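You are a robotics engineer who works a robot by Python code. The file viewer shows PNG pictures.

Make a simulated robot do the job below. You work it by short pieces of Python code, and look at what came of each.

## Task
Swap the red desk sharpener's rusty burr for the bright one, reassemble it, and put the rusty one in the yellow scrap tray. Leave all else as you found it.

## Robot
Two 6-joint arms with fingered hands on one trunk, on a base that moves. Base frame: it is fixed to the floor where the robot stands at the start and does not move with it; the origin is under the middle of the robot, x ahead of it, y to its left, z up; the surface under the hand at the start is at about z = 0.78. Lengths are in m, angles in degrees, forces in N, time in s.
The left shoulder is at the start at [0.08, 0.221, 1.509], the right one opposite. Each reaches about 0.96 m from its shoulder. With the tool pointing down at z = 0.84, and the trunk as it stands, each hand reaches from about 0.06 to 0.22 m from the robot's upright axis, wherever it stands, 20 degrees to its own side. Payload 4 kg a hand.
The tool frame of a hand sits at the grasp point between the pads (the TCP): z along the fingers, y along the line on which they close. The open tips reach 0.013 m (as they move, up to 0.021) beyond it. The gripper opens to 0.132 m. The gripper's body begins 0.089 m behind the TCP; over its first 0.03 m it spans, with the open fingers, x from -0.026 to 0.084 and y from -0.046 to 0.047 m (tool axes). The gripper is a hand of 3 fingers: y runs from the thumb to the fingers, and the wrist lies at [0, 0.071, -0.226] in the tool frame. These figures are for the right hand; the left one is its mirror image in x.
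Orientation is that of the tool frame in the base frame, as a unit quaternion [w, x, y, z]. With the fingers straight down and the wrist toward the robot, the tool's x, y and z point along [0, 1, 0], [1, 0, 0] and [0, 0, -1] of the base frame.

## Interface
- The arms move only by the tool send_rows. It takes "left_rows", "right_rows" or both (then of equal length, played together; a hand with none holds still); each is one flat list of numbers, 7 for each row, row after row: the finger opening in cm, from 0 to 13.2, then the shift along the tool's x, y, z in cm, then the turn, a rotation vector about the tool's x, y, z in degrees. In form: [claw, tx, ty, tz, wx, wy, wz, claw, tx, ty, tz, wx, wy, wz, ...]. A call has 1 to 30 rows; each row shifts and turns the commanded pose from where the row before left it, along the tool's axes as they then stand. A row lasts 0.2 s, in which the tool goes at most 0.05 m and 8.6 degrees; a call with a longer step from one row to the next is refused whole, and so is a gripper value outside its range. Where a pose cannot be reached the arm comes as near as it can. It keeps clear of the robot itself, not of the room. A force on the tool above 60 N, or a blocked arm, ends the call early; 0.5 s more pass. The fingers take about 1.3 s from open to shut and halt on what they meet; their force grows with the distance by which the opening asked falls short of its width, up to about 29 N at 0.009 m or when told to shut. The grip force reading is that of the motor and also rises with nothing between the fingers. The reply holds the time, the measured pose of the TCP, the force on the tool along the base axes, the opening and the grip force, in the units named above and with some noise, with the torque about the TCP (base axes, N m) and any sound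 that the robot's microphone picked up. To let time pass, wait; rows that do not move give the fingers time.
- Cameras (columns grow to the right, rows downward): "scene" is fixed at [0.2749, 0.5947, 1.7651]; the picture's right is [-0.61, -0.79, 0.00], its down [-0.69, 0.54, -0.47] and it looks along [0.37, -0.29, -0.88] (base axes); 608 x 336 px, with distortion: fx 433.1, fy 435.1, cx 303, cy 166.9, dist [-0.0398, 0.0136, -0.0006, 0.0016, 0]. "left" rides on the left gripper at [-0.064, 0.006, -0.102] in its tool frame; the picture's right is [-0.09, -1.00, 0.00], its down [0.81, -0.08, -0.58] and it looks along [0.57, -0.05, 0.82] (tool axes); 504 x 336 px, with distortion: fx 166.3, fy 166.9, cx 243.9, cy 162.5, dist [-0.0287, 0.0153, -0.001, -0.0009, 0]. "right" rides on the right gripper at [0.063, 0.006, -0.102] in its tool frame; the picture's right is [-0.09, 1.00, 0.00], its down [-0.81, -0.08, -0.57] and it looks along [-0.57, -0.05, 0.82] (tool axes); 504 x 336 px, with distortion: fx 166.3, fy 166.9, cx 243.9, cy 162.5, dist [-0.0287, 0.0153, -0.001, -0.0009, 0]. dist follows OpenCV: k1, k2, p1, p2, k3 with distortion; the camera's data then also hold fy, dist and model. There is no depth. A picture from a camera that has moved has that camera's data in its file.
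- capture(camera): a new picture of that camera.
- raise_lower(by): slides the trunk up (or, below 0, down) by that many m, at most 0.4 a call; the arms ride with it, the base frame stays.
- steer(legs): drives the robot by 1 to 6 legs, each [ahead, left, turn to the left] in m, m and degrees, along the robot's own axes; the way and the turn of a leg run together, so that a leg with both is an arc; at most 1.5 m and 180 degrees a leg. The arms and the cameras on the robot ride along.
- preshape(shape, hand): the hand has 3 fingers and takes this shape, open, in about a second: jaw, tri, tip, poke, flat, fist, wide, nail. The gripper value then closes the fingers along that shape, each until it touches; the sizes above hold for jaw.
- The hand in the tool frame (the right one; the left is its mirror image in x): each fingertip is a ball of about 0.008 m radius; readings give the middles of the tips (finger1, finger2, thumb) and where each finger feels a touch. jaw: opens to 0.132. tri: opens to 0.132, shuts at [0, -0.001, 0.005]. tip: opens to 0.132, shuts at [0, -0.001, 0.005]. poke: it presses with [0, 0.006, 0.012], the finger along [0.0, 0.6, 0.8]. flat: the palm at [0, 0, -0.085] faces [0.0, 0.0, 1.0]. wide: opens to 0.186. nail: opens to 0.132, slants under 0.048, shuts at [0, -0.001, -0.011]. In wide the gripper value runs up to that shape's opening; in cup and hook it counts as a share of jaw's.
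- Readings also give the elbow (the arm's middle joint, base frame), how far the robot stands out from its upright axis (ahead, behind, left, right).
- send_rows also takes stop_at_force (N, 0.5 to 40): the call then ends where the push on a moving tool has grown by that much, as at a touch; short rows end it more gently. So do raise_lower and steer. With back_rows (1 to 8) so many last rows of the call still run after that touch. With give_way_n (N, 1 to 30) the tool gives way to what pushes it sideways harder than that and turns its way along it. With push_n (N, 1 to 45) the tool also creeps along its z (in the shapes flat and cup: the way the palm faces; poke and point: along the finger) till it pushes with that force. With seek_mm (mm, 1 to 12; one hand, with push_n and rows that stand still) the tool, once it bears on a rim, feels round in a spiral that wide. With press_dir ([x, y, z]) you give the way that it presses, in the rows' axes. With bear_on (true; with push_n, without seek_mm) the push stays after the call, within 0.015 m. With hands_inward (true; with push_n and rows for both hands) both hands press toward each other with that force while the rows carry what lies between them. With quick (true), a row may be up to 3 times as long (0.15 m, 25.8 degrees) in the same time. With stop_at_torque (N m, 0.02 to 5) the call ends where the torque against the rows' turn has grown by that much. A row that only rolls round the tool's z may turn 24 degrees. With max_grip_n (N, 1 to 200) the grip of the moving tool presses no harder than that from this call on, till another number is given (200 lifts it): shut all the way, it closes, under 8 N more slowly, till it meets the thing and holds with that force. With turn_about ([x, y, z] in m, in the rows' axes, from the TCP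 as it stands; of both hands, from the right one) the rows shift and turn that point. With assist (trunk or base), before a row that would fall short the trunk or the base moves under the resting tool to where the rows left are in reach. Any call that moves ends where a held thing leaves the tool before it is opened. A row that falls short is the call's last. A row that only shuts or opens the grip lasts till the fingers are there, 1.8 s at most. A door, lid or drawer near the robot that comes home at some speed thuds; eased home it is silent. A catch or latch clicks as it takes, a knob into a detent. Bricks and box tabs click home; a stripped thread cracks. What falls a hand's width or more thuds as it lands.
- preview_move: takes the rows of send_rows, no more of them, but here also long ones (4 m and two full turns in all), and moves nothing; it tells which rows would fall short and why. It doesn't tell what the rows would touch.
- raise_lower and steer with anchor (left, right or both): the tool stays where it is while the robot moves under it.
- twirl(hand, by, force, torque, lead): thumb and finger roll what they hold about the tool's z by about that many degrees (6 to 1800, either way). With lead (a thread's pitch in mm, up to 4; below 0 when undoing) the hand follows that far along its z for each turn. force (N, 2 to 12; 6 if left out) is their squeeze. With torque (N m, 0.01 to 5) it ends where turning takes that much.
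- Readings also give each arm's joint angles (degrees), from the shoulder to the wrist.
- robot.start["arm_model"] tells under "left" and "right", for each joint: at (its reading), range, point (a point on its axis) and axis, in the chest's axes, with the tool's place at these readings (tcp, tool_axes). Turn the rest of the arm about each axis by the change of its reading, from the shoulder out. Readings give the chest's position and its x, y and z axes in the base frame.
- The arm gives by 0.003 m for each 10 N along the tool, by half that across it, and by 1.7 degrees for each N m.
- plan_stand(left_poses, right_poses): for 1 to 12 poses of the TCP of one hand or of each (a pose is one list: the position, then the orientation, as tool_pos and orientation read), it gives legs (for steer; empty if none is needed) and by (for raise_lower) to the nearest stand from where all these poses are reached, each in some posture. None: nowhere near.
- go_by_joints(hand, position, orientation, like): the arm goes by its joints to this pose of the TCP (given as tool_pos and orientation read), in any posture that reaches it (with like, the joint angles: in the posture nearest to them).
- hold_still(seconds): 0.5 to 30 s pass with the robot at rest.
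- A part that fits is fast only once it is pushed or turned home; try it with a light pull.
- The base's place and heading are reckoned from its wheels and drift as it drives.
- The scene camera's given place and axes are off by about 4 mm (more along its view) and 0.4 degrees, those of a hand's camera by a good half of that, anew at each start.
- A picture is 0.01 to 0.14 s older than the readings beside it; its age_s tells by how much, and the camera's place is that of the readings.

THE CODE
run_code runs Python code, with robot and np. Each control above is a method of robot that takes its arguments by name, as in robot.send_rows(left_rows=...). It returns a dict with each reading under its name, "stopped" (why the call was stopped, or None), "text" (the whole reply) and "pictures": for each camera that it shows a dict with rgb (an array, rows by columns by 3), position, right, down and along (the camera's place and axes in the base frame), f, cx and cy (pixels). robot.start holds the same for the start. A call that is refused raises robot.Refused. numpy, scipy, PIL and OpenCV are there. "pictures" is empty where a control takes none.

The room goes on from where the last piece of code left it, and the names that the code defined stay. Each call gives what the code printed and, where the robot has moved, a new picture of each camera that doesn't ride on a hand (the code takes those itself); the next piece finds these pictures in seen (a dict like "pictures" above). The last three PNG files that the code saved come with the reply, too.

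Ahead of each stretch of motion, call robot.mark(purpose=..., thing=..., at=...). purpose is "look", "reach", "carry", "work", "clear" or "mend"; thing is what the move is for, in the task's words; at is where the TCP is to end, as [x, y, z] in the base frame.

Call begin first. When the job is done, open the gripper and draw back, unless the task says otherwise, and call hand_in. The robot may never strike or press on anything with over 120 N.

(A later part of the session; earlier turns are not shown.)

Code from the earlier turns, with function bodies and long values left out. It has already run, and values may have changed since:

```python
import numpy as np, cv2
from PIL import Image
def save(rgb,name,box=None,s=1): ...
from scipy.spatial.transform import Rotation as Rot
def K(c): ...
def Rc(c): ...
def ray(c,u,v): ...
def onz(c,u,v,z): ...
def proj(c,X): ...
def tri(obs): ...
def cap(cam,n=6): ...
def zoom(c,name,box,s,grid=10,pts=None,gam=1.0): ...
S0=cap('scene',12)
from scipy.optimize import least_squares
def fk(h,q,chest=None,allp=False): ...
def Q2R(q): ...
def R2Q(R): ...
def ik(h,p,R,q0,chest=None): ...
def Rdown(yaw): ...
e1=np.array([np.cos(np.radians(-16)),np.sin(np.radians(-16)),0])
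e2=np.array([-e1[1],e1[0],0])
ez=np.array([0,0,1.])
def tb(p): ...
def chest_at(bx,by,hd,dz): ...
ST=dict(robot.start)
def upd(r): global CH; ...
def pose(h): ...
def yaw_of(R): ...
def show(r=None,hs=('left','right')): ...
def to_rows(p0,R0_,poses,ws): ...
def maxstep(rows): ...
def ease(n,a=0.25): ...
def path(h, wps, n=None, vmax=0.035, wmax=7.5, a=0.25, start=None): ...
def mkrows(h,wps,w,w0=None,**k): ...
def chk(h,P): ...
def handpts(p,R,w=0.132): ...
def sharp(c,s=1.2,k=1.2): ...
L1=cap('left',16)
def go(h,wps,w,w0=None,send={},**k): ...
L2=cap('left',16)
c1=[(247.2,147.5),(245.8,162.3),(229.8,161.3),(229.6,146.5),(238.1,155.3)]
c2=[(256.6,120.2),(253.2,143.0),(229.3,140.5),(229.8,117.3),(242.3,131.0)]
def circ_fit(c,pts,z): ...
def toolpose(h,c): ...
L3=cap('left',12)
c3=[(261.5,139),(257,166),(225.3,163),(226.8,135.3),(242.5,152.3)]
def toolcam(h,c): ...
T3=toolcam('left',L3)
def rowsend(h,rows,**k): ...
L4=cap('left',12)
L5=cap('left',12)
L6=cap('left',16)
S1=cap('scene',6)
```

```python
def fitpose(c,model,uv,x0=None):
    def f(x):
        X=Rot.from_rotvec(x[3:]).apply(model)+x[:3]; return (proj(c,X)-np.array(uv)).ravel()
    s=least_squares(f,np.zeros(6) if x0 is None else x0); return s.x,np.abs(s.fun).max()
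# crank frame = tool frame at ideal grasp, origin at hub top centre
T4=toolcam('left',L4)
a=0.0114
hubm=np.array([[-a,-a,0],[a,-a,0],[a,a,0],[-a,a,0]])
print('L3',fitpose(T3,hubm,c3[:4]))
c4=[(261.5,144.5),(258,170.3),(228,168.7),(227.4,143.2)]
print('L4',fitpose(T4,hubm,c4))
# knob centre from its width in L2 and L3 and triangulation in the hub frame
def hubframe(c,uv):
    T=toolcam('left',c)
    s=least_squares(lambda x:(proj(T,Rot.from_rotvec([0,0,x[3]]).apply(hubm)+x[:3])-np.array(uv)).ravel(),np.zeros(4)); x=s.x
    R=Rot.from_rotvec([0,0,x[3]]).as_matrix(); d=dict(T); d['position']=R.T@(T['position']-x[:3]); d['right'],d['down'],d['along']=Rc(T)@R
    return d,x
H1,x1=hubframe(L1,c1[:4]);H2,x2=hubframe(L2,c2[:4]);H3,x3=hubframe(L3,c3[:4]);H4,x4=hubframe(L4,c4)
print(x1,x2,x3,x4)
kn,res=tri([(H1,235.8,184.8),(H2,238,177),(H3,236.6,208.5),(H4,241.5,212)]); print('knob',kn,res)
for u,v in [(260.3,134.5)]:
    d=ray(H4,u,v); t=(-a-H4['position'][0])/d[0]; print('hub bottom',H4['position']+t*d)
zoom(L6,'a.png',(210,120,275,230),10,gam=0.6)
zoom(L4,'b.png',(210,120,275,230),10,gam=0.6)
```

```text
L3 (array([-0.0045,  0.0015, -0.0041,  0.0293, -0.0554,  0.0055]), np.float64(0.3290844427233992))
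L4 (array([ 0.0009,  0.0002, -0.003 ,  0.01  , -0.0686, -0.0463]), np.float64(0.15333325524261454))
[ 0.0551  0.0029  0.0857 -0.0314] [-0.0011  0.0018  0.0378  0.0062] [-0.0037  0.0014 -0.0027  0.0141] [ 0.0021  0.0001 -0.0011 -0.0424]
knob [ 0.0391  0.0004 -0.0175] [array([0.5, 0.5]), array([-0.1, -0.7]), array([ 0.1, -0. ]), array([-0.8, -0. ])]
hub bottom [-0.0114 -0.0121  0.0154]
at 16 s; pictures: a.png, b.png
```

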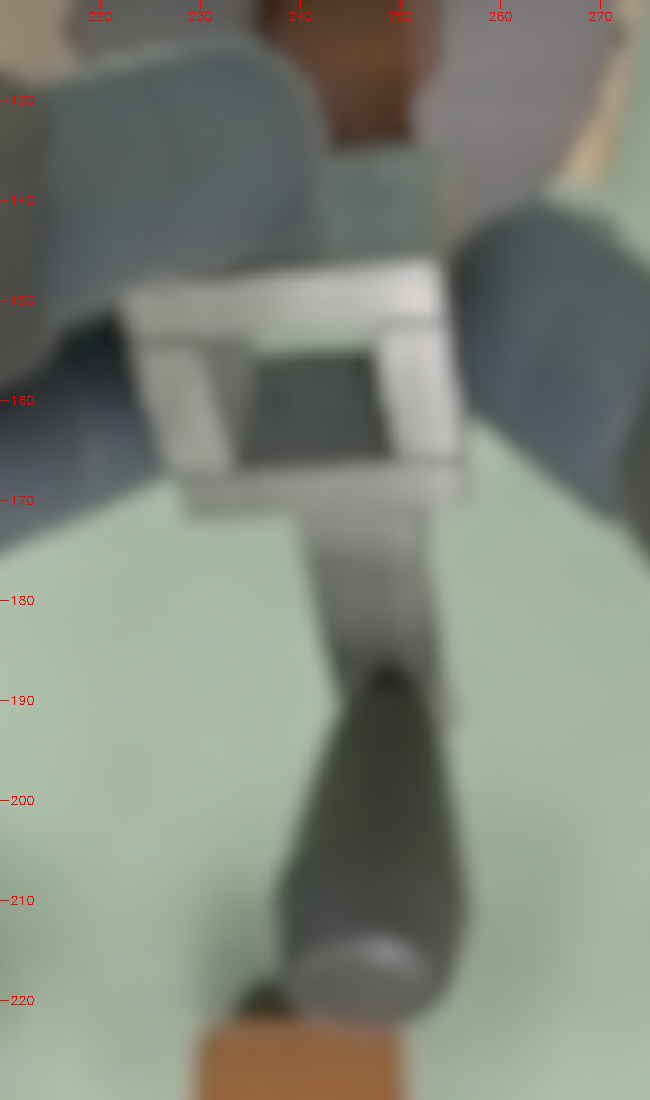

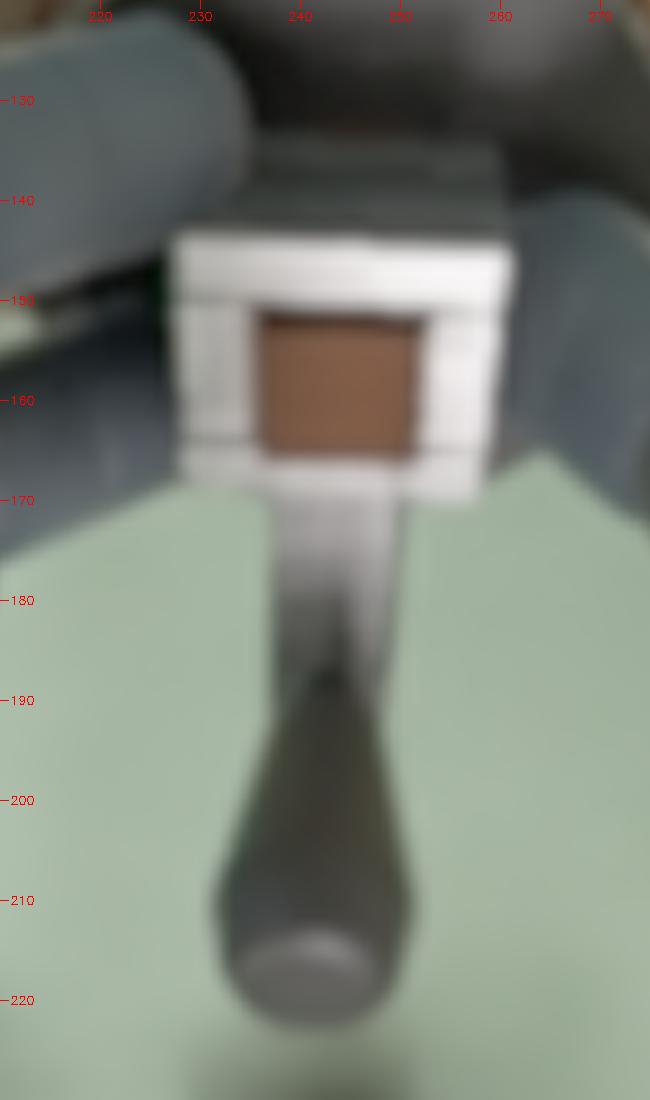

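```python
T6=toolcam('left',L6)
c6=[(254,146),(257,170.3),(228.8,171.6),(222.2,149)]
x,e=fitpose(T6,np.vstack([hubm,[[-a,-a,0.0154]],kn]),c6+[(253.7,134.3),(247.3,212.5)])
print(x[:3],np.degrees(x[3:]),e)
x,e=fitpose(T4,np.vstack([hubm,[[-a,-a,0.0154]],kn]),c4+[(260.3,134.5),(241.5,212)])
print(x[:3],np.degrees(x[3:]),e)
# top view of the table from the first scene picture
def topview(c,z=0.78,xr=(0.25,0.8),yr=(-0.45,0.8),res=0.001):
    xs=np.arange(xr[1],xr[0],-res); ys=np.arange(yr[1],yr[0],-res)
    X,Y=np.meshgrid(xs,ys,indexing='ij'); W=X[...,None]*e1+Y[...,None]*e2+np.array([0,0,z])
    uv=proj(c,W.reshape(-1,3)).reshape(*X.shape,2).astype(np.float32)
    im=cv2.remap(c['rgb'].astype(np.float32),uv[...,0],uv[...,1],cv2.INTER_CUBIC); im=np.clip(im,0,255).astype(np.uint8).copy()
    for x in np.arange(0.3,xr[1],0.1):
        i=int((xr[1]-x)/res); cv2.line(im,(0,i),(im.shape[1],i),(255,0,0),1); cv2.putText(im,'%.1f'%x,(2,i-2),0,.5,(255,0,0))
    for y in np.arange(-0.4,yr[1],0.1):
        j=int((yr[1]-y)/res); cv2.line(im,(j,0),(j,im.shape[0]),(255,0,0),1); cv2.putText(im,'%.1f'%y,(j+2,12),0,.5,(255,0,0))
    return im
Image.fromarray(topview(S0)).save('a.png')
for q in [[-31,47.7,0,33.9,21.5,-115,34.4],[10,20,0,75,21.5,-110,34.4],[15,10,0,85,21,-110,34],[0,15,0,80,21,-112,34],[-5,20,0,70,21,-112,34]]:
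    pts=fk('right',q,allp=True); p,R=fk('right',q); print(q,tb(p),R[:,2],'elbow',tb(pts[3]),'wrist',tb(pts[5]))
```

```text
[ 0.0052  0.0022 -0.0003] [  2.9555  -3.5282 -14.2397] 1.2049785439194807
[ 0.0015  0.0001 -0.0021] [ 1.229  -1.7003 -3.2148] 0.573362682104289
[-31, 47.7, 0, 33.9, 21.5, -115, 34.4] [0.5057 0.2541 0.9704] [ 0.0096  0.0056 -1.    ] elbow [0.3452 0.028  1.2842] wrist [0.5721 0.2716 1.1967]
[10, 20, 0, 75, 21.5, -110, 34.4] [ 0.6557 -0.1018  0.9278] [ 0.3136 -0.0621 -0.9475] elbow [ 0.3015 -0.1763  1.169 ] wrist [ 0.6437 -0.1403  1.1608]
[15, 10, 0, 85, 21, -110, 34] [ 0.6006 -0.1498  0.9043] [ 0.3079 -0.0944 -0.9467] elbow [ 0.241  -0.1917  1.1457] wrist [ 0.585  -0.1856  1.1375]
[0, 15, 0, 80, 21, -112, 34] [ 0.596  -0.0254  0.9142] [ 0.2912 -0.0085 -0.9566] elbow [ 0.2671 -0.1566  1.156 ] wrist [ 0.5978 -0.0617  1.1479]
[-5, 20, 0, 70, 21, -112, 34] [0.5869 0.0167 0.8975] [ 0.2067  0.0096 -0.9784] elbow [ 0.2916 -0.1347  1.169 ] wrist [ 0.6109 -0.012   1.1309]
at 16 s; pictures: a.png
```

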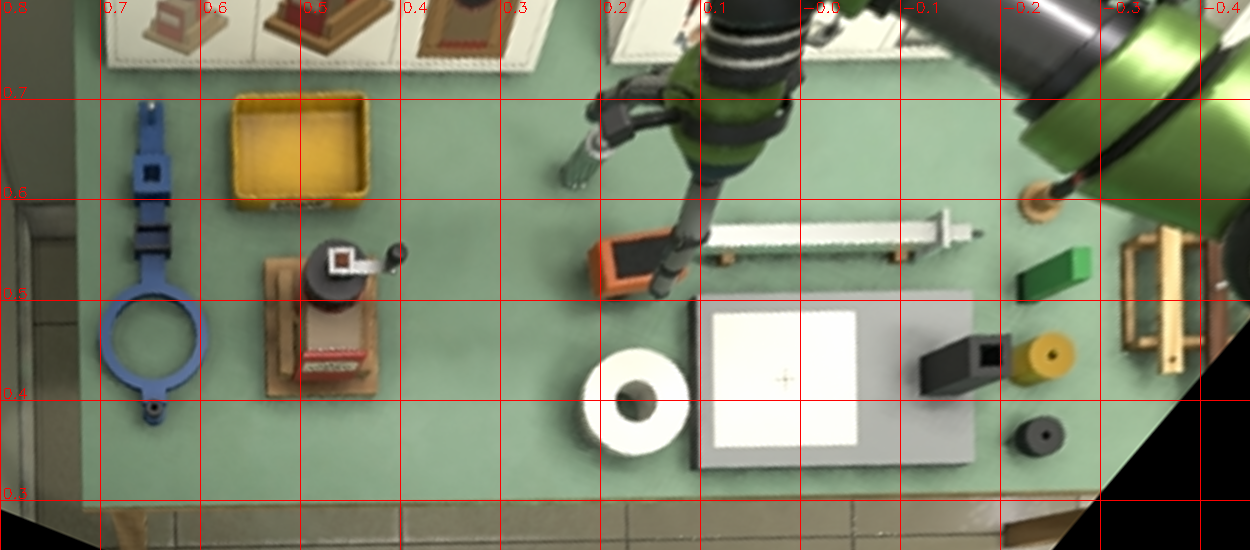

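```python
def W(x,y,z): return x*e1+y*e2+z*ez
def lean(R,p,h,deg):
    s=np.array([0.08,0.221 if h=='left' else -0.221,0]); rad=(p-s)*[1,1,0]; rad/=np.linalg.norm(rad)
    return Rot.from_rotvec(np.cross(rad,ez)*np.radians(deg)).as_matrix()@R
pR=W(0.56,0.0,1.0); RR=lean(Rdown(-28),pR,'right',30)
n=18
sL=(np.array([0.5968,0.3284,0.9333]),pose('left')[1])
rowsR,PR=mkrows('right',[(pR,RR)],13.2,n=13)
rowsR+= [13.2,0,0,0,0,0,0]*(n-13)
pc=W(0.40,0.34,0.805)
rowsL,PLp=mkrows('left',[(W(0.455,0.43,0.935),161),(W(0.405,0.348,0.89),151),(pc,150)],0,n=n,a=0.3,start=sL)
print(maxstep(rowsL),maxstep(rowsR))
chk('right',PR[::3]+PR[-1:]); chk('left',PLp[::3]+PLp[-1:])
print(robot.preview_move(left_rows=rowsL,right_rows=rowsR)['text'])
for i in range(0,n,2): print(tb(PLp[i][0]),tb(PR[min(i,12)][0]))
```

```text
(18, np.float64(2.36), np.float64(1.86)) (18, np.float64(2.71), np.float64(4.2))
[0.556 0.104 0.969] -0 [ 0.01  0.   -1.  ] [ -31.   48.    0.   33.   21. -115.   34.] 0.0 wrist y' 0.272
[0.552 0.044 0.976] -7 [ 0.12  0.04 -0.99] [ -26.   31.    0.   63.   23. -115.   40.] 2.86 wrist y' 0.191
[ 0.546 -0.037  0.986] -16 [ 0.28  0.07 -0.96] [ -18.   15.    0.   89.   23. -115.   40.] 2.38 wrist y' 0.076
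[ 0.541 -0.117  0.996] -27 [ 0.43  0.08 -0.9 ] [  -8.    7.    0.  102.   23. -115.   36.] 0.82 wrist y' -0.021
[ 0.538 -0.154  1.   ] -32 [ 0.49  0.07 -0.87] [  -3.    5.    0.  106.   24. -115.   34.] 0.01 wrist y' -0.064
[ 0.538 -0.154  1.   ] -32 [ 0.49  0.07 -0.87] [  -3.    5.    0.  106.   24. -115.   34.] 0.01 wrist y' -0.064
[0.595 0.327 0.933] 166 [ 0.  0. -1.] [ 16.  13.   0.  85.  21. -63. 147.] 0.0 wrist y' 0.475
[0.576 0.307 0.935] 164 [ 0.  0. -1.] [ 14.   9.   0.  90.  21. -65. 146.] 0.0 wrist y' 0.454
[0.534 0.268 0.931] 158 [ 0.  0. -1.] [ 11.   2.   0.  98.  22. -66. 144.] 0.0 wrist y' 0.412
[0.491 0.228 0.902] 153 [ 0.  0. -1.] [  7.  -5.   0. 100.  24. -63. 141.] 0.0 wrist y' 0.369
[0.48  0.219 0.857] 151 [ 0.  0. -1.] [  6.  -6.   0.  94.  27. -57. 136.] 0.0 wrist y' 0.359
[0.478 0.217 0.814] 150 [ 0.  0. -1.] [  6.  -5.   0.  85.  29. -50. 132.] 0.0 wrist y' 0.357
[0.478 0.217 0.805] 150 [ 0.  0. -1.] [  6.  -4.   0.  83.  30. -49. 130.] 0.0 wrist y' 0.357
right hand would fall short: row 1, 2, 3, 4, 5, 6, 7, 8, 9, 10, 11, 12 (row 1: joint 5 at its end (1 is at the shoulder); short by 0.003 m and 0.0 degrees; another posture of the arm reaches the last pose; with assist the robot looks for a place from which the rows are in reach)
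left fingertips at the last pose, as now bent (base frame): [[0.476, 0.232, 0.801], [0.458, 0.215, 0.799], [0.491, 0.209, 0.801]]
right fingertips at the last pose, as now bent (base frame): [[0.601, -0.182, 1.03], [0.592, -0.203, 1.023], [0.481, -0.12, 0.967]]
[0.4823 0.4785 0.9335] [0.5058 0.2532 0.9694]
[0.475  0.4654 0.9344] [0.5128 0.2208 0.9733]
[0.4608 0.44   0.935 ] [0.524  0.1681 0.9797]
[0.4399 0.4047 0.9307] [0.5353 0.1155 0.986 ]
[0.4175 0.3682 0.9132] [0.5466 0.0628 0.9924]
[0.405  0.3479 0.8898] [0.5565 0.0162 0.998 ]
[0.4016 0.3426 0.8573] [ 0.56 -0.    1.  ]
[0.4002 0.3404 0.8251] [ 0.56 -0.    1.  ]
[0.4    0.34   0.8073] [ 0.56 -0.    1.  ]
at 16 s; pictures: scene
```

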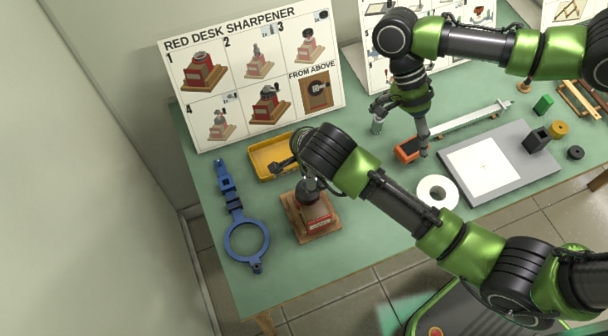

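```python
q0=np.array(ST['right_joint angles']); q1=np.array([-1,8,0,96,22,-106,34.])
pa,Ra=fk('right',q0)
PR=[]
for s in ease(13,0.3):
    q=q0+(q1-q0)*s; q[5]=q0[5]+(q1[5]-q0[5])*min(1,s*3); PR.append(fk('right',q))
print([tb(p).round(3) for p,R in PR[::3]],PR[-1][1][:,2],[tb(x).round(3) for x in handpts(*PR[-1])[:2]])
rowsR=to_rows(pa,Ra,PR,[13.2]*13)+[13.2,0,0,0,0,0,0]*(n-13)
print(maxstep(rowsR))
pv=robot.preview_move(left_rows=rowsL,right_rows=rowsR)['text']; print(pv)
if 'fall short' not in pv:
    robot.mark(purpose='carry',thing="sharpener's crank",at=[float(pc[0]),float(pc[1]),0.795])
    r=upd(robot.send_rows(left_rows=rowsL,right_rows=rowsR)); show(r)
    L7=cap('left',8); zoom(L7,'a.png',(165,55,325,245),5,gam=0.7)
```

```text
[array([0.508, 0.25 , 0.969]), array([0.564, 0.216, 0.948]), array([0.61 , 0.127, 0.941]), array([0.612, 0.028, 0.954]), array([ 0.604, -0.01 ,  0.965])] [ 0.5225  0.0076 -0.8527] [array([ 0.679, -0.036,  0.993]), array([0.539, 0.02 , 0.92 ])]
(18, np.float64(3.47), np.float64(6.95))
every row is in reach
left fingertips at the last pose, as now bent (base frame): [[0.476, 0.232, 0.801], [0.458, 0.215, 0.799], [0.491, 0.209, 0.801]]
right fingertips at the last pose, as now bent (base frame): [[0.64, -0.204, 0.996], [0.629, -0.224, 0.989], [0.528, -0.132, 0.929]]
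stopped: None t 20.0
left [0.4784 0.2146 0.8029] yaw 150.3 z [ 0.  0. -1.] F [-0.2, -0.2, -0.8] M [0.0, -0.01, 0.01] w 0.0155 g 17.8 q [5.2, -4.7, 0.0, 83.7, 29.4, -48.4, 131.3]
right [ 0.5793 -0.1731  0.9642] yaw -37.9 z [ 0.518  0.007 -0.855] F [0.3, 1.0, -0.2] M [0.0, -0.03, 0.03] w 0.1316 g 0.1 q [-0.9, 7.9, 0.0, 96.2, 22.2, -106.2, 34.2]
  > left_touch: [[-0.0057, 0.0069, 0.0039], [0.01, 0.0116, 0.0046], [0.0008, -0.009, 0.004]]
  > left joints allow a turn about the tool's z of: [320.0, -20.0]
  > right joints allow a turn about the tool's z of: [130.0, -210.0]
at 20 s; pictures: scene, a.png
```

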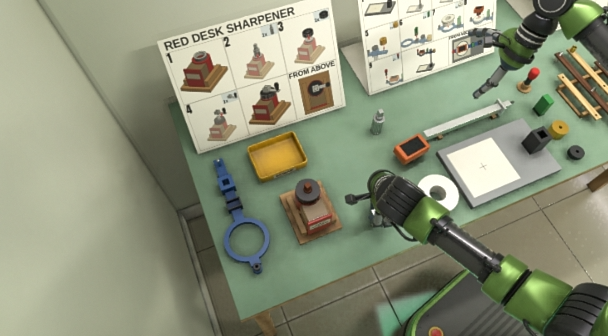

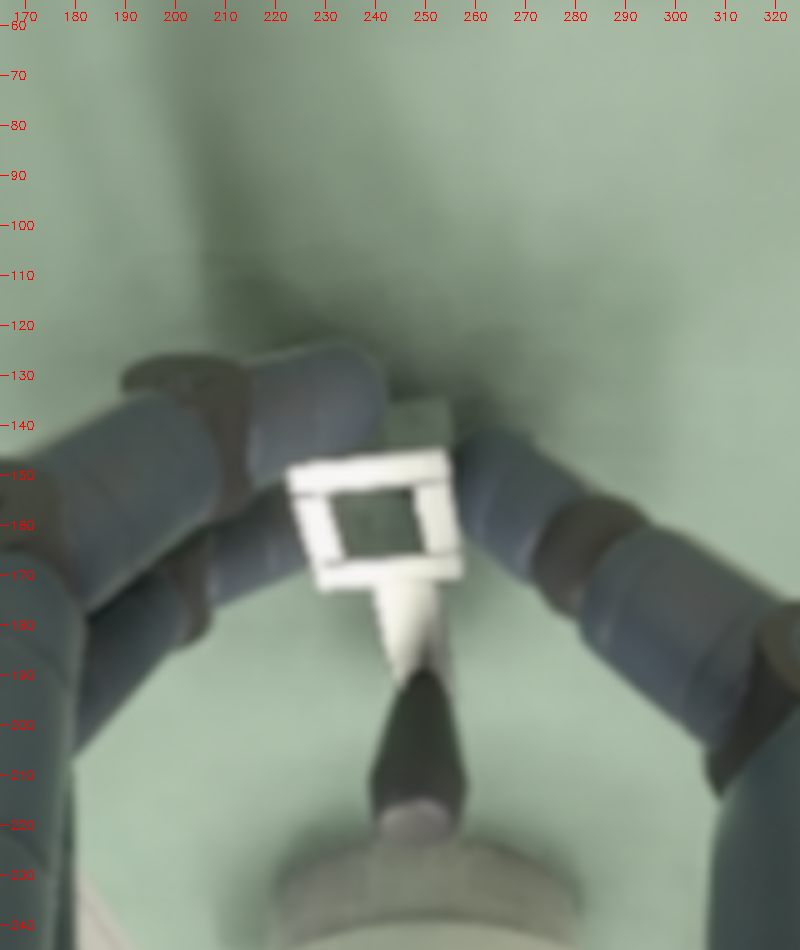

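```python
r=rowsend('left',[[0,0,0,0.2,0,0,0]]*7,stop_at_force=2.5)
L8=cap('left',8); zoom(L8,'a.png',(165,85,325,245),5,gam=0.7)
S2=cap('scene',10); zoom(S2,'b.png',(270,160,350,250),10); zoom(S2,'c.png',(350,95,410,150),12)
print(toolpose('left',L8)[0])
```

```text
stopped: stopped in row 7 (left hand): the force on the tool changed by as much as was asked; the commanded pose now lies on the row's line, as far along as the tool got t 21.9
left [0.4779 0.2157 0.7932] yaw 150.3 z [-0.001  0.002 -1.   ] F [0.2, 1.3, -0.5] M [0.01, 0.0, 0.0] w 0.0161 g 19.0 q [5.2, -4.1, 0.0, 81.6, 30.2, -47.1, 130.2]
  > left_touch: [[-0.0064, 0.008, 0.004], [0.0102, 0.0115, 0.0038], [0.0009, -0.0084, 0.0028]]
  > left joints allow a turn about the tool's z of: [320.0, -20.0]
  > stopped in row 7 (left hand): the force on the tool changed by as much as was asked; the commanded pose now lies on the row's line, as far along as the tool got
[0.4803 0.2161 0.7941]
at 22 s; pictures: scene, a.png, b.png, c.png
```

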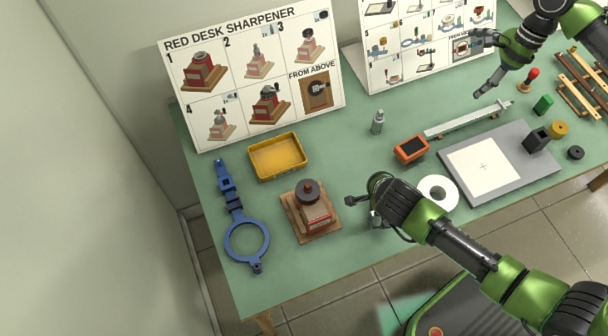

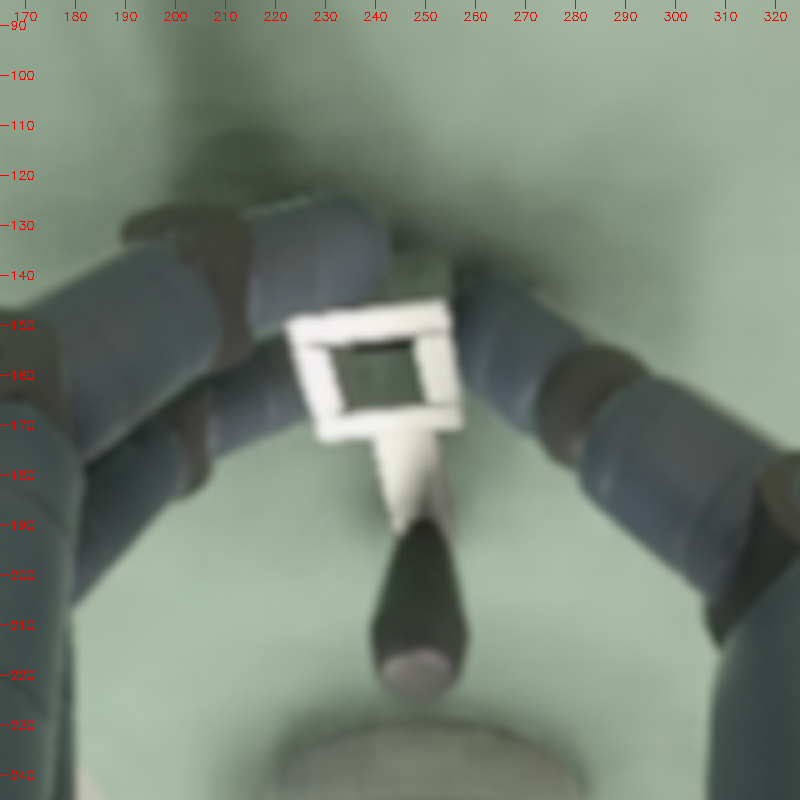

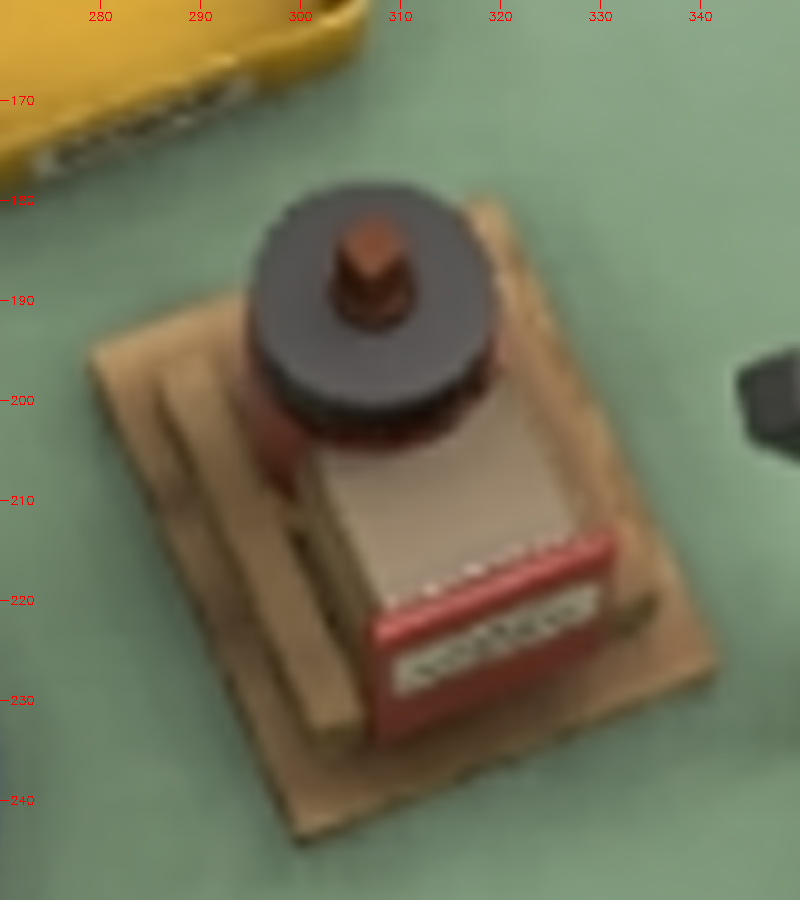

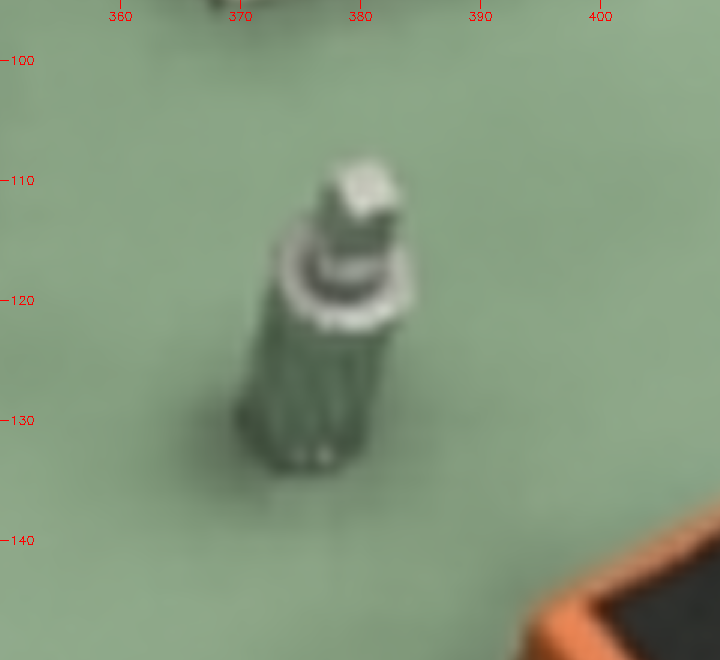

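```python
robot.mark(purpose='clear',thing="sharpener's crank",at=[0.479,0.216,0.83])
r=rowsend('left',[[2.2,0,0,0,0,0,0],[3.2,0,0,0,0,0,0],[4.2,0,0,0,0,0,0],[4.6,0,0,-0.6,0,0,0],[5,0,0,-1.4,0,0,0],[5.4,0,0,-2,0,0,0]])
L9=cap('left',12); zoom(L9,'a.png',(195,85,305,205),8,gam=0.7)
print(toolpose('left',L9)[0])
```

```text
stopped: None t 24.8
left [0.4775 0.2175 0.8337] yaw 150.3 z [ 0.  0. -1.] F [-0.3, 0.2, -0.1] M [-0.03, 0.05, 0.0] w 0.0539 g 0.0 q [5.2, -5.8, 0.0, 90.1, 27.4, -53.0, 134.5]
  > left joints allow a turn about the tool's z of: [110.0, -20.0]
[0.4791 0.215  0.8334]
at 25 s; pictures: scene, a.png
```

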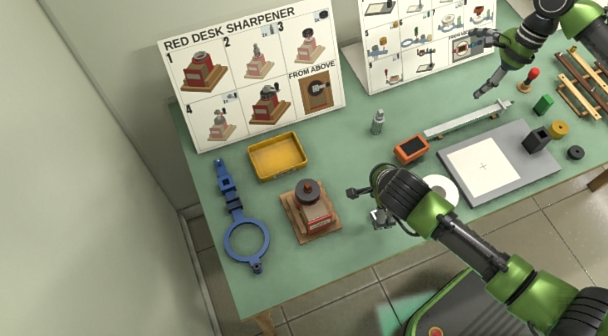

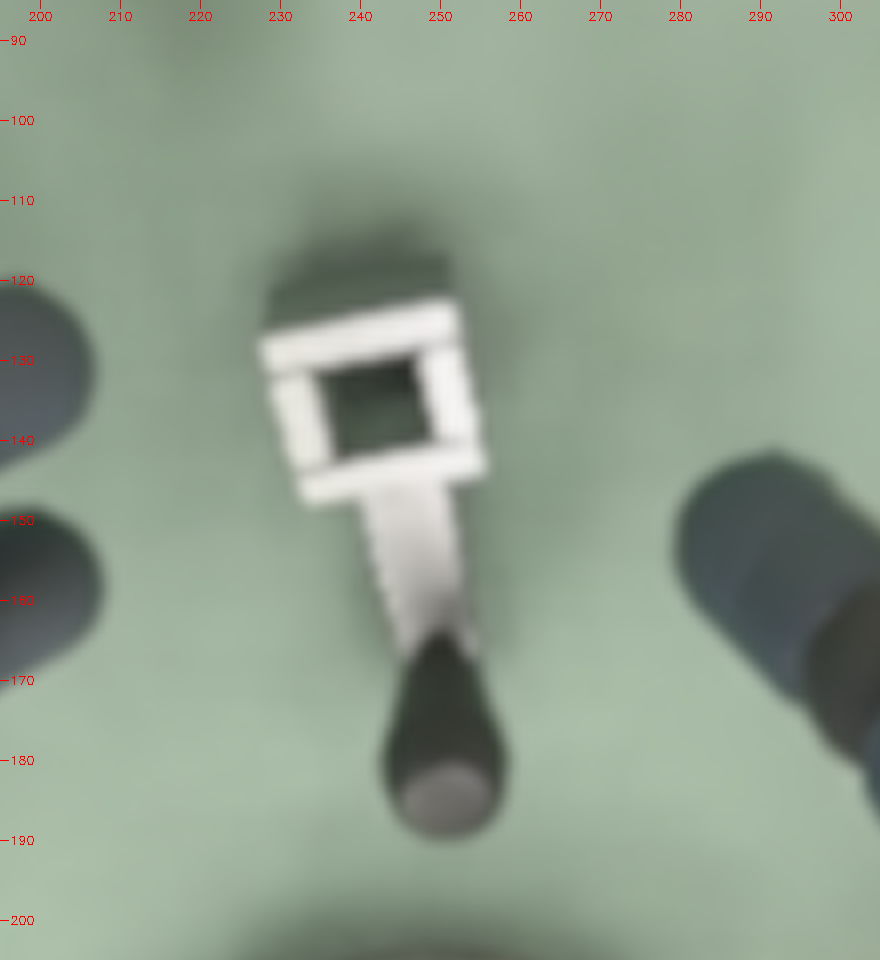

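```python
AX=np.array([0.597,0.3275])
def avgpose(h,c):
    p,R=toolpose(h,c); p2,R2=pose(h); 
    return (p+p2)/2,R2
robot.mark(purpose='reach',thing="sharpener's cap",at=[0.597,0.3275,0.874])
go('left',[(W(0.415,0.36,0.89),146),(W(0.462,0.445,0.928),138),([*AX,0.92],135)],7.4,5.4,vmax=0.026,start=avgpose('left',L9))
L10=cap('left',12); zoom(sharp(L10),'a.png',(175,65,315,185),8,gam=0.7)
print(toolpose('left',L10)[0])
```

```text
stopped: None t 27.4
left [0.5975 0.3299 0.9201] yaw 134.7 z [ 0.  0. -1.] F [0.5, 0.0, 0.3] M [-0.02, 0.02, 0.01] w 0.0732 g 0.1 q [18.9, 17.2, 0.0, 76.8, 36.4, -76.8, 112.8]
  > left joints allow a turn about the tool's z of: [80.0, -50.0]
[0.597  0.3296 0.9201]
at 27 s; pictures: scene, a.png
```

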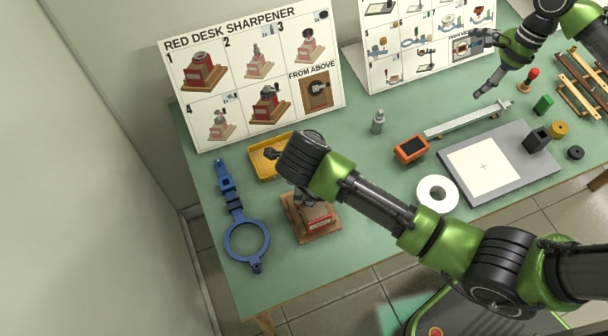

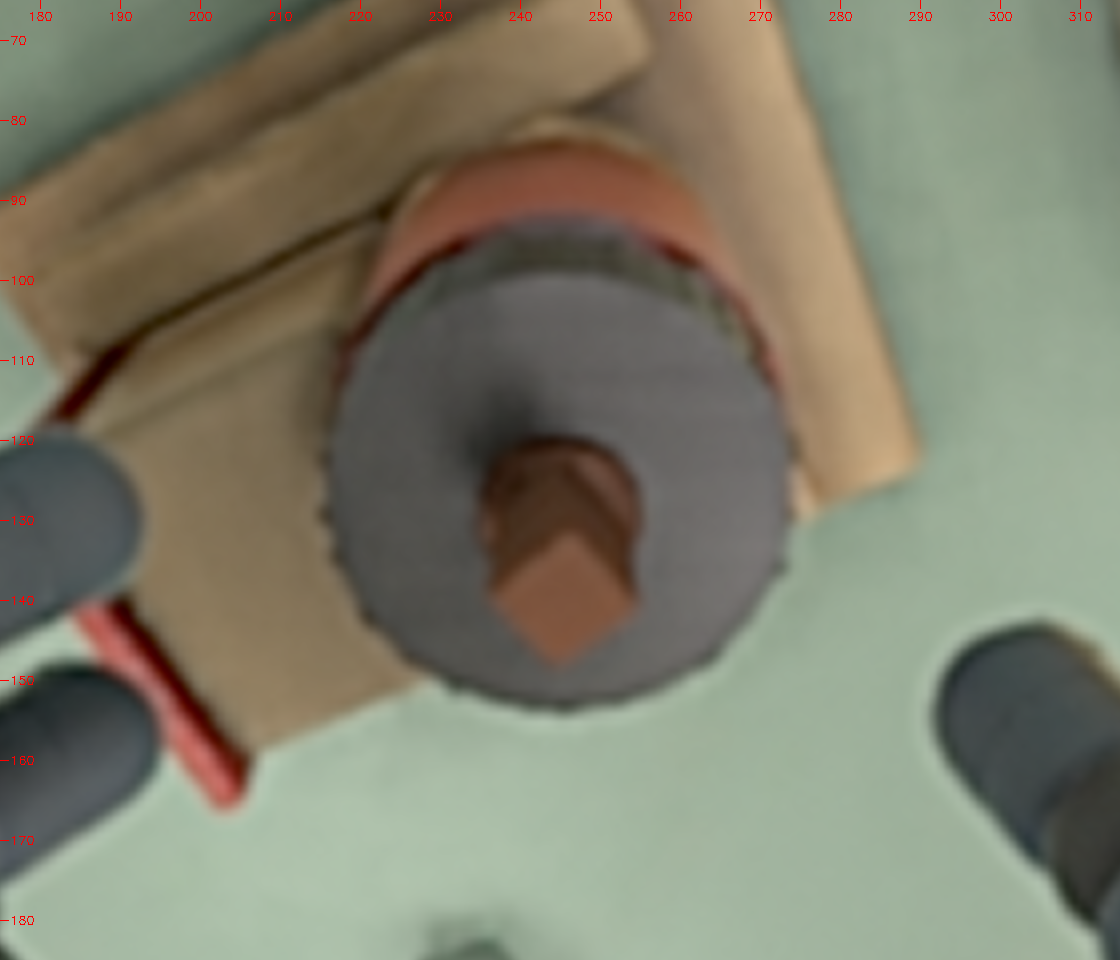

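```python
TL=toolcam('left',L10)
k10=[(245,99),(230,102.7),(220.5,111.5),(216,124),(218.5,137),(227.5,148.5),(245,153.5),(261,149),(271,138),(274,125),(270,111.5),(259,102)]
for z in [0.039,0.042,0.045]: print(z,circ_fit(TL,k10,z))
s10=[(246,131.5),(254.7,140.3),(244.7,148.7),(236,139.7)]
for z in [0.022,0.025,0.028]:
    X=np.array([onz(TL,*b,z) for b in s10]); print(z,X.mean(0),[np.linalg.norm(X[i]-X[(i+1)%4]).round(4) for i in range(4)],np.degrees(np.arctan2(*(X[1]+X[2]-X[0]-X[3])[[1,0]])).round(1))
def sil(c,X,r=0.008,n=24):
    o=np.array(c['position']); d=X-o; D=np.linalg.norm(d); d/=D
    u=np.cross(d,[0,1,0]);u/=np.linalg.norm(u);v=np.cross(d,u); t=np.linspace(0,2*np.pi,n,endpoint=False); s=r/D
    return proj(c,o+D*(np.sqrt(1-s*s)*d+s*(np.outer(np.cos(t),u)+np.outer(np.sin(t),v))))
w=ST['left_gripper_width']; print(ST['left_fingertips'])
tips=np.array([[-0.012,w/2+0.008,0.005],[0.012,w/2+.008,0.005],[0,-w/2-0.009,0.004]])
pts=np.vstack([sil(TL,t) for t in tips]+[k10,s10])
zoom(L10,'a.png',(165,85,325,185),7,gam=0.7,pts=pts)
```

```text
0.039 (array([-0.0026, -0.0006]), np.float64(0.0263), np.float64(0.0004))
0.042 (array([-0.0013, -0.0007]), np.float64(0.0269), np.float64(0.0004))
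0.045 (array([ 0.    , -0.0009]), np.float64(0.0274), np.float64(0.0004))
0.022 [ 0.    -0.001  0.022] [np.float64(0.0108), np.float64(0.0116), np.float64(0.0113), np.float64(0.0111)] -46.7
0.025 [ 0.0016 -0.0012  0.025 ] [np.float64(0.011), np.float64(0.0119), np.float64(0.0115), np.float64(0.0113)] -46.7
0.028 [ 0.0031 -0.0014  0.028 ] [np.float64(0.0113), np.float64(0.0121), np.float64(0.0118), np.float64(0.0116)] -46.7
[[-0.0115, 0.0452, 0.0054], [0.0118, 0.0452, 0.0052], [0.0, -0.0459, 0.0046]]
at 27 s; pictures: a.png
```

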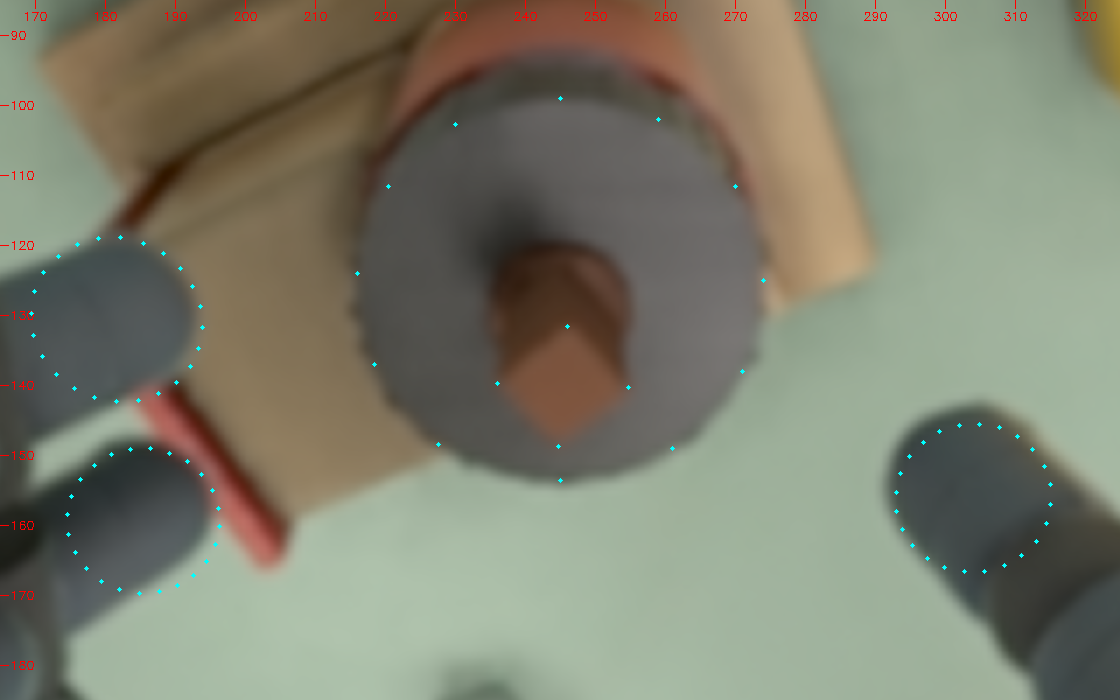

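```python
r=rowsend('left',[[7.4,-0.03,-0.04,0.6,0,0,0],[7.3,-0.04,-0.05,1.3,0,0,0],[7.2,-0.02,-0.03,1.4,0,0,0],[7,0,0,0.9,0,0,0],[6.8,0,0,0.4,0,0,0],[0,0,0,0,0,0,0]],max_grip_n=24)
L11=cap('left',12); zoom(L11,'a.png',(175,85,315,205),8,gam=0.7)
print(toolpose('left',L11)[0],ST['left_fingertips'])
```

```text
stopped: None t 30.2
left [0.5988 0.3276 0.8737] yaw 134.9 z [-0.001  0.002 -1.   ] F [2.4, -1.6, -0.2] M [0.08, 0.08, 0.11] w 0.0476 g 24.3 q [18.5, 18.3, 0.0, 67.5, 37.7, -70.0, 108.0]
  > left_touch: [[-0.0104, 0.0261, 0.0045], [0.0104, 0.0266, 0.0051], [0.0008, -0.0261, 0.0027]]
  > left joints allow a turn about the tool's z of: [100.0, -50.0]
[0.5986 0.3267 0.8737] [[-0.0126, 0.0297, 0.0052], [0.0117, 0.0317, 0.0047], [-0.0001, -0.0317, 0.0025]]
at 30 s; pictures: scene, a.png
```

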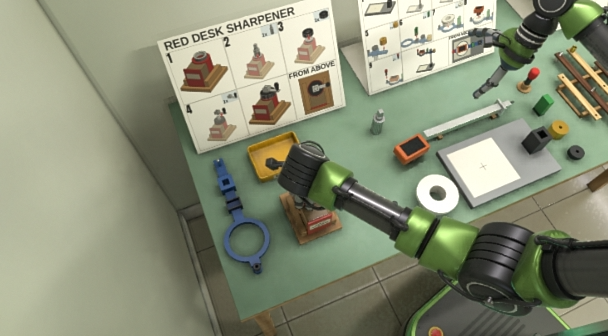

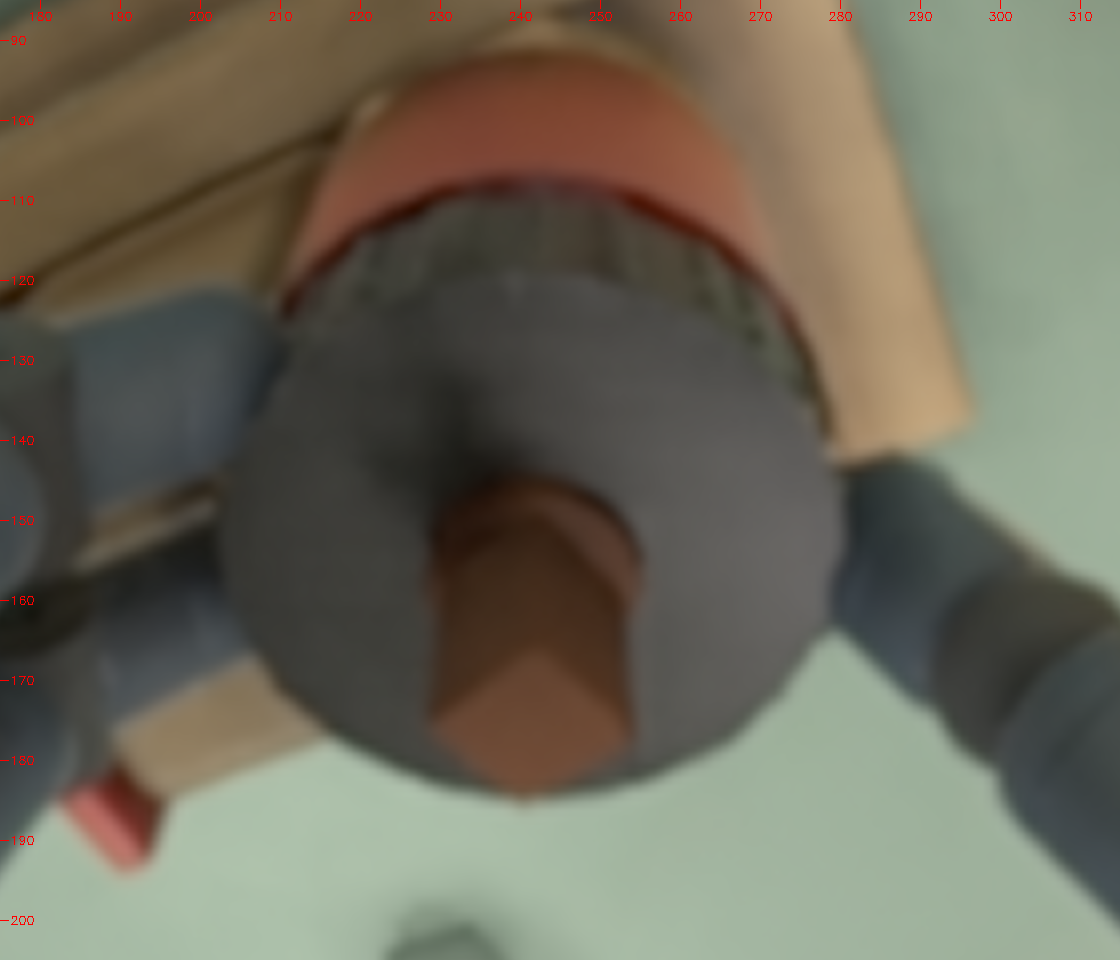

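```python
robot.mark(purpose='work',thing="sharpener's cap",at=[0.598,0.3275,0.882])
r=rowsend('left',[[0,0,0,-0.15,0,0,0]]*5,stop_at_force=12)
L12=cap('left',12); zoom(L12,'a.png',(155,45,335,205),6,gam=0.7)
print(toolpose('left',L12)[0],ST['left_fingertips'])
S3=cap('scene',6); zoom(S3,'b.png',(270,160,350,250),10)
```

```text
stopped: stopped in row 5 (left hand): the force on the tool changed by as much as was asked; the commanded pose now lies on the row's line, as far along as the tool got t 31.8
left [0.5985 0.3281 0.8742] yaw 135.0 z [ 0.  0. -1.] F [2.5, -0.4, -4.8] M [0.03, 0.0, 0.14] w 0.0472 g 24.1 q [18.6, 18.1, 0.0, 67.9, 37.8, -69.9, 108.0]
  > left_touch: [[-0.0098, 0.0264, 0.0047], [0.0104, 0.0256, 0.0055], [0.0015, -0.0268, 0.0038]]
  > left joints allow a turn about the tool's z of: [110.0, -50.0]
  > stopped in row 5 (left hand): the force on the tool changed by as much as was asked; the commanded pose now lies on the row's line, as far along as the tool got
[0.5995 0.3278 0.8738] [[-0.0126, 0.0297, 0.0052], [0.0121, 0.0303, 0.0053], [-0.0001, -0.0317, 0.0025]]
at 32 s; pictures: scene, a.png, b.png
```

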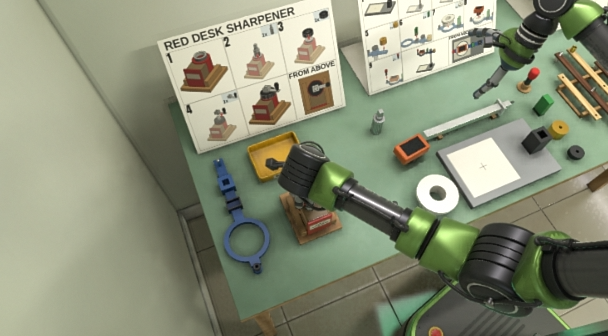

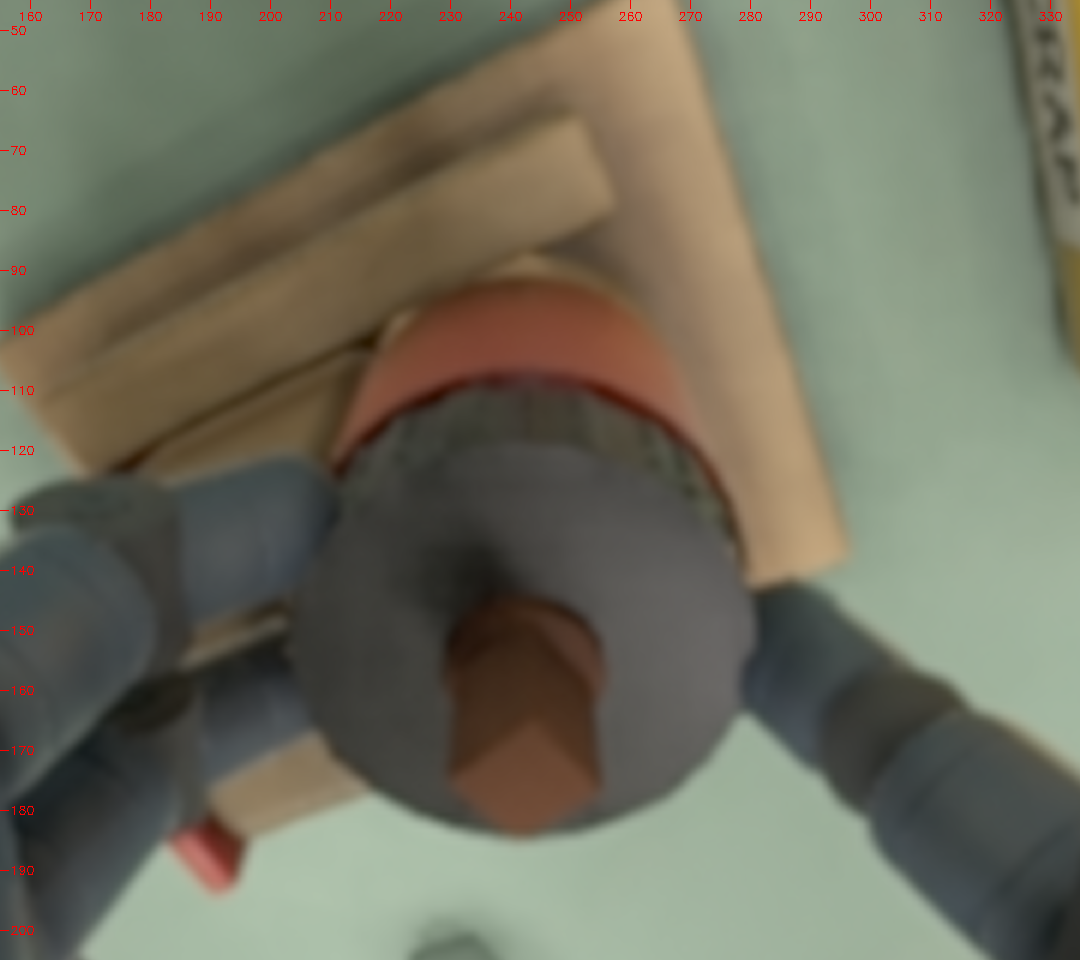

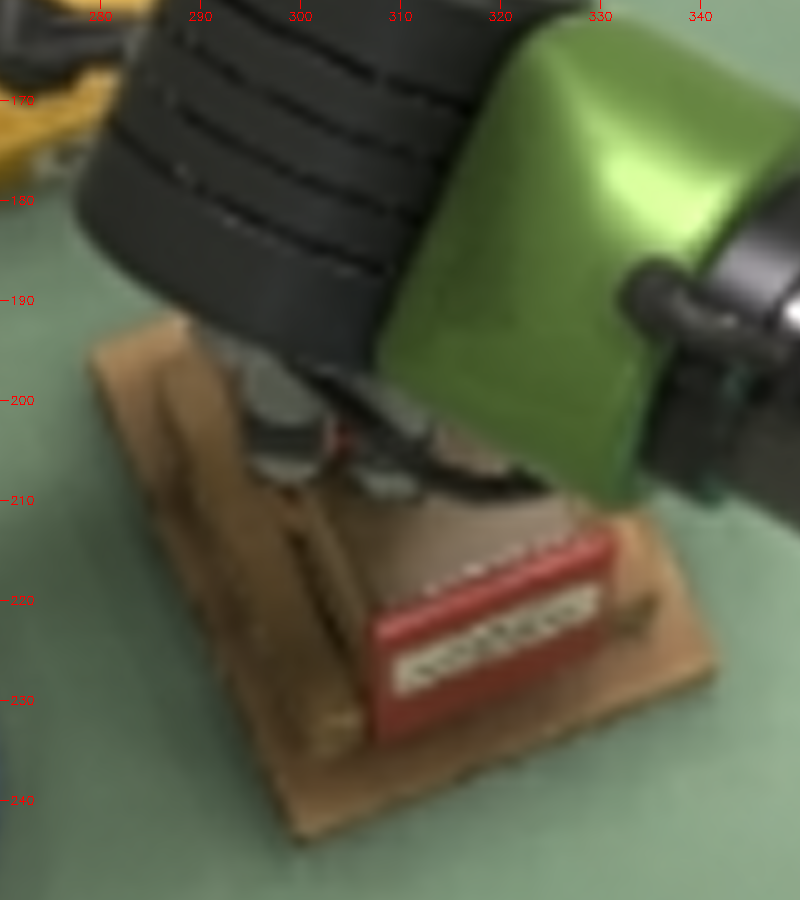

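```python
r=rowsend('left',[[0,0,0,0,0,0,-3]]*2+[[0,0,0,0,0,0,-4]]*6,stop_at_torque=0.5)
L13=cap('left',12); zoom(L13,'a.png',(155,45,335,205),6,gam=0.7)
print(toolpose('left',L13)[0],ST['left_fingertips'])
S3=cap('scene',6); zoom(S3,'b.png',(270,160,350,250),10)
```

```text
stopped: None t 34.8
left [0.5995 0.3301 0.8743] yaw 164.3 z [-0.001  0.002 -1.   ] F [-2.8, 7.7, -2.3] M [0.0, -0.03, -0.14] w 0.0469 g 23.7 q [15.7, 13.8, 0.0, 73.9, 24.1, -54.6, 140.2]
  > left_touch: [[-0.0102, 0.0258, 0.0057], [0.0112, 0.0278, 0.0041], [0.0006, -0.025, 0.003]]
  > left joints allow a turn about the tool's z of: [130.0, -20.0]
[0.6008 0.3297 0.8741] [[-0.0118, 0.0299, 0.0046], [0.0121, 0.0328, 0.0043], [0.0001, -0.0316, 0.0029]]
at 35 s; pictures: scene, a.png, b.png
```

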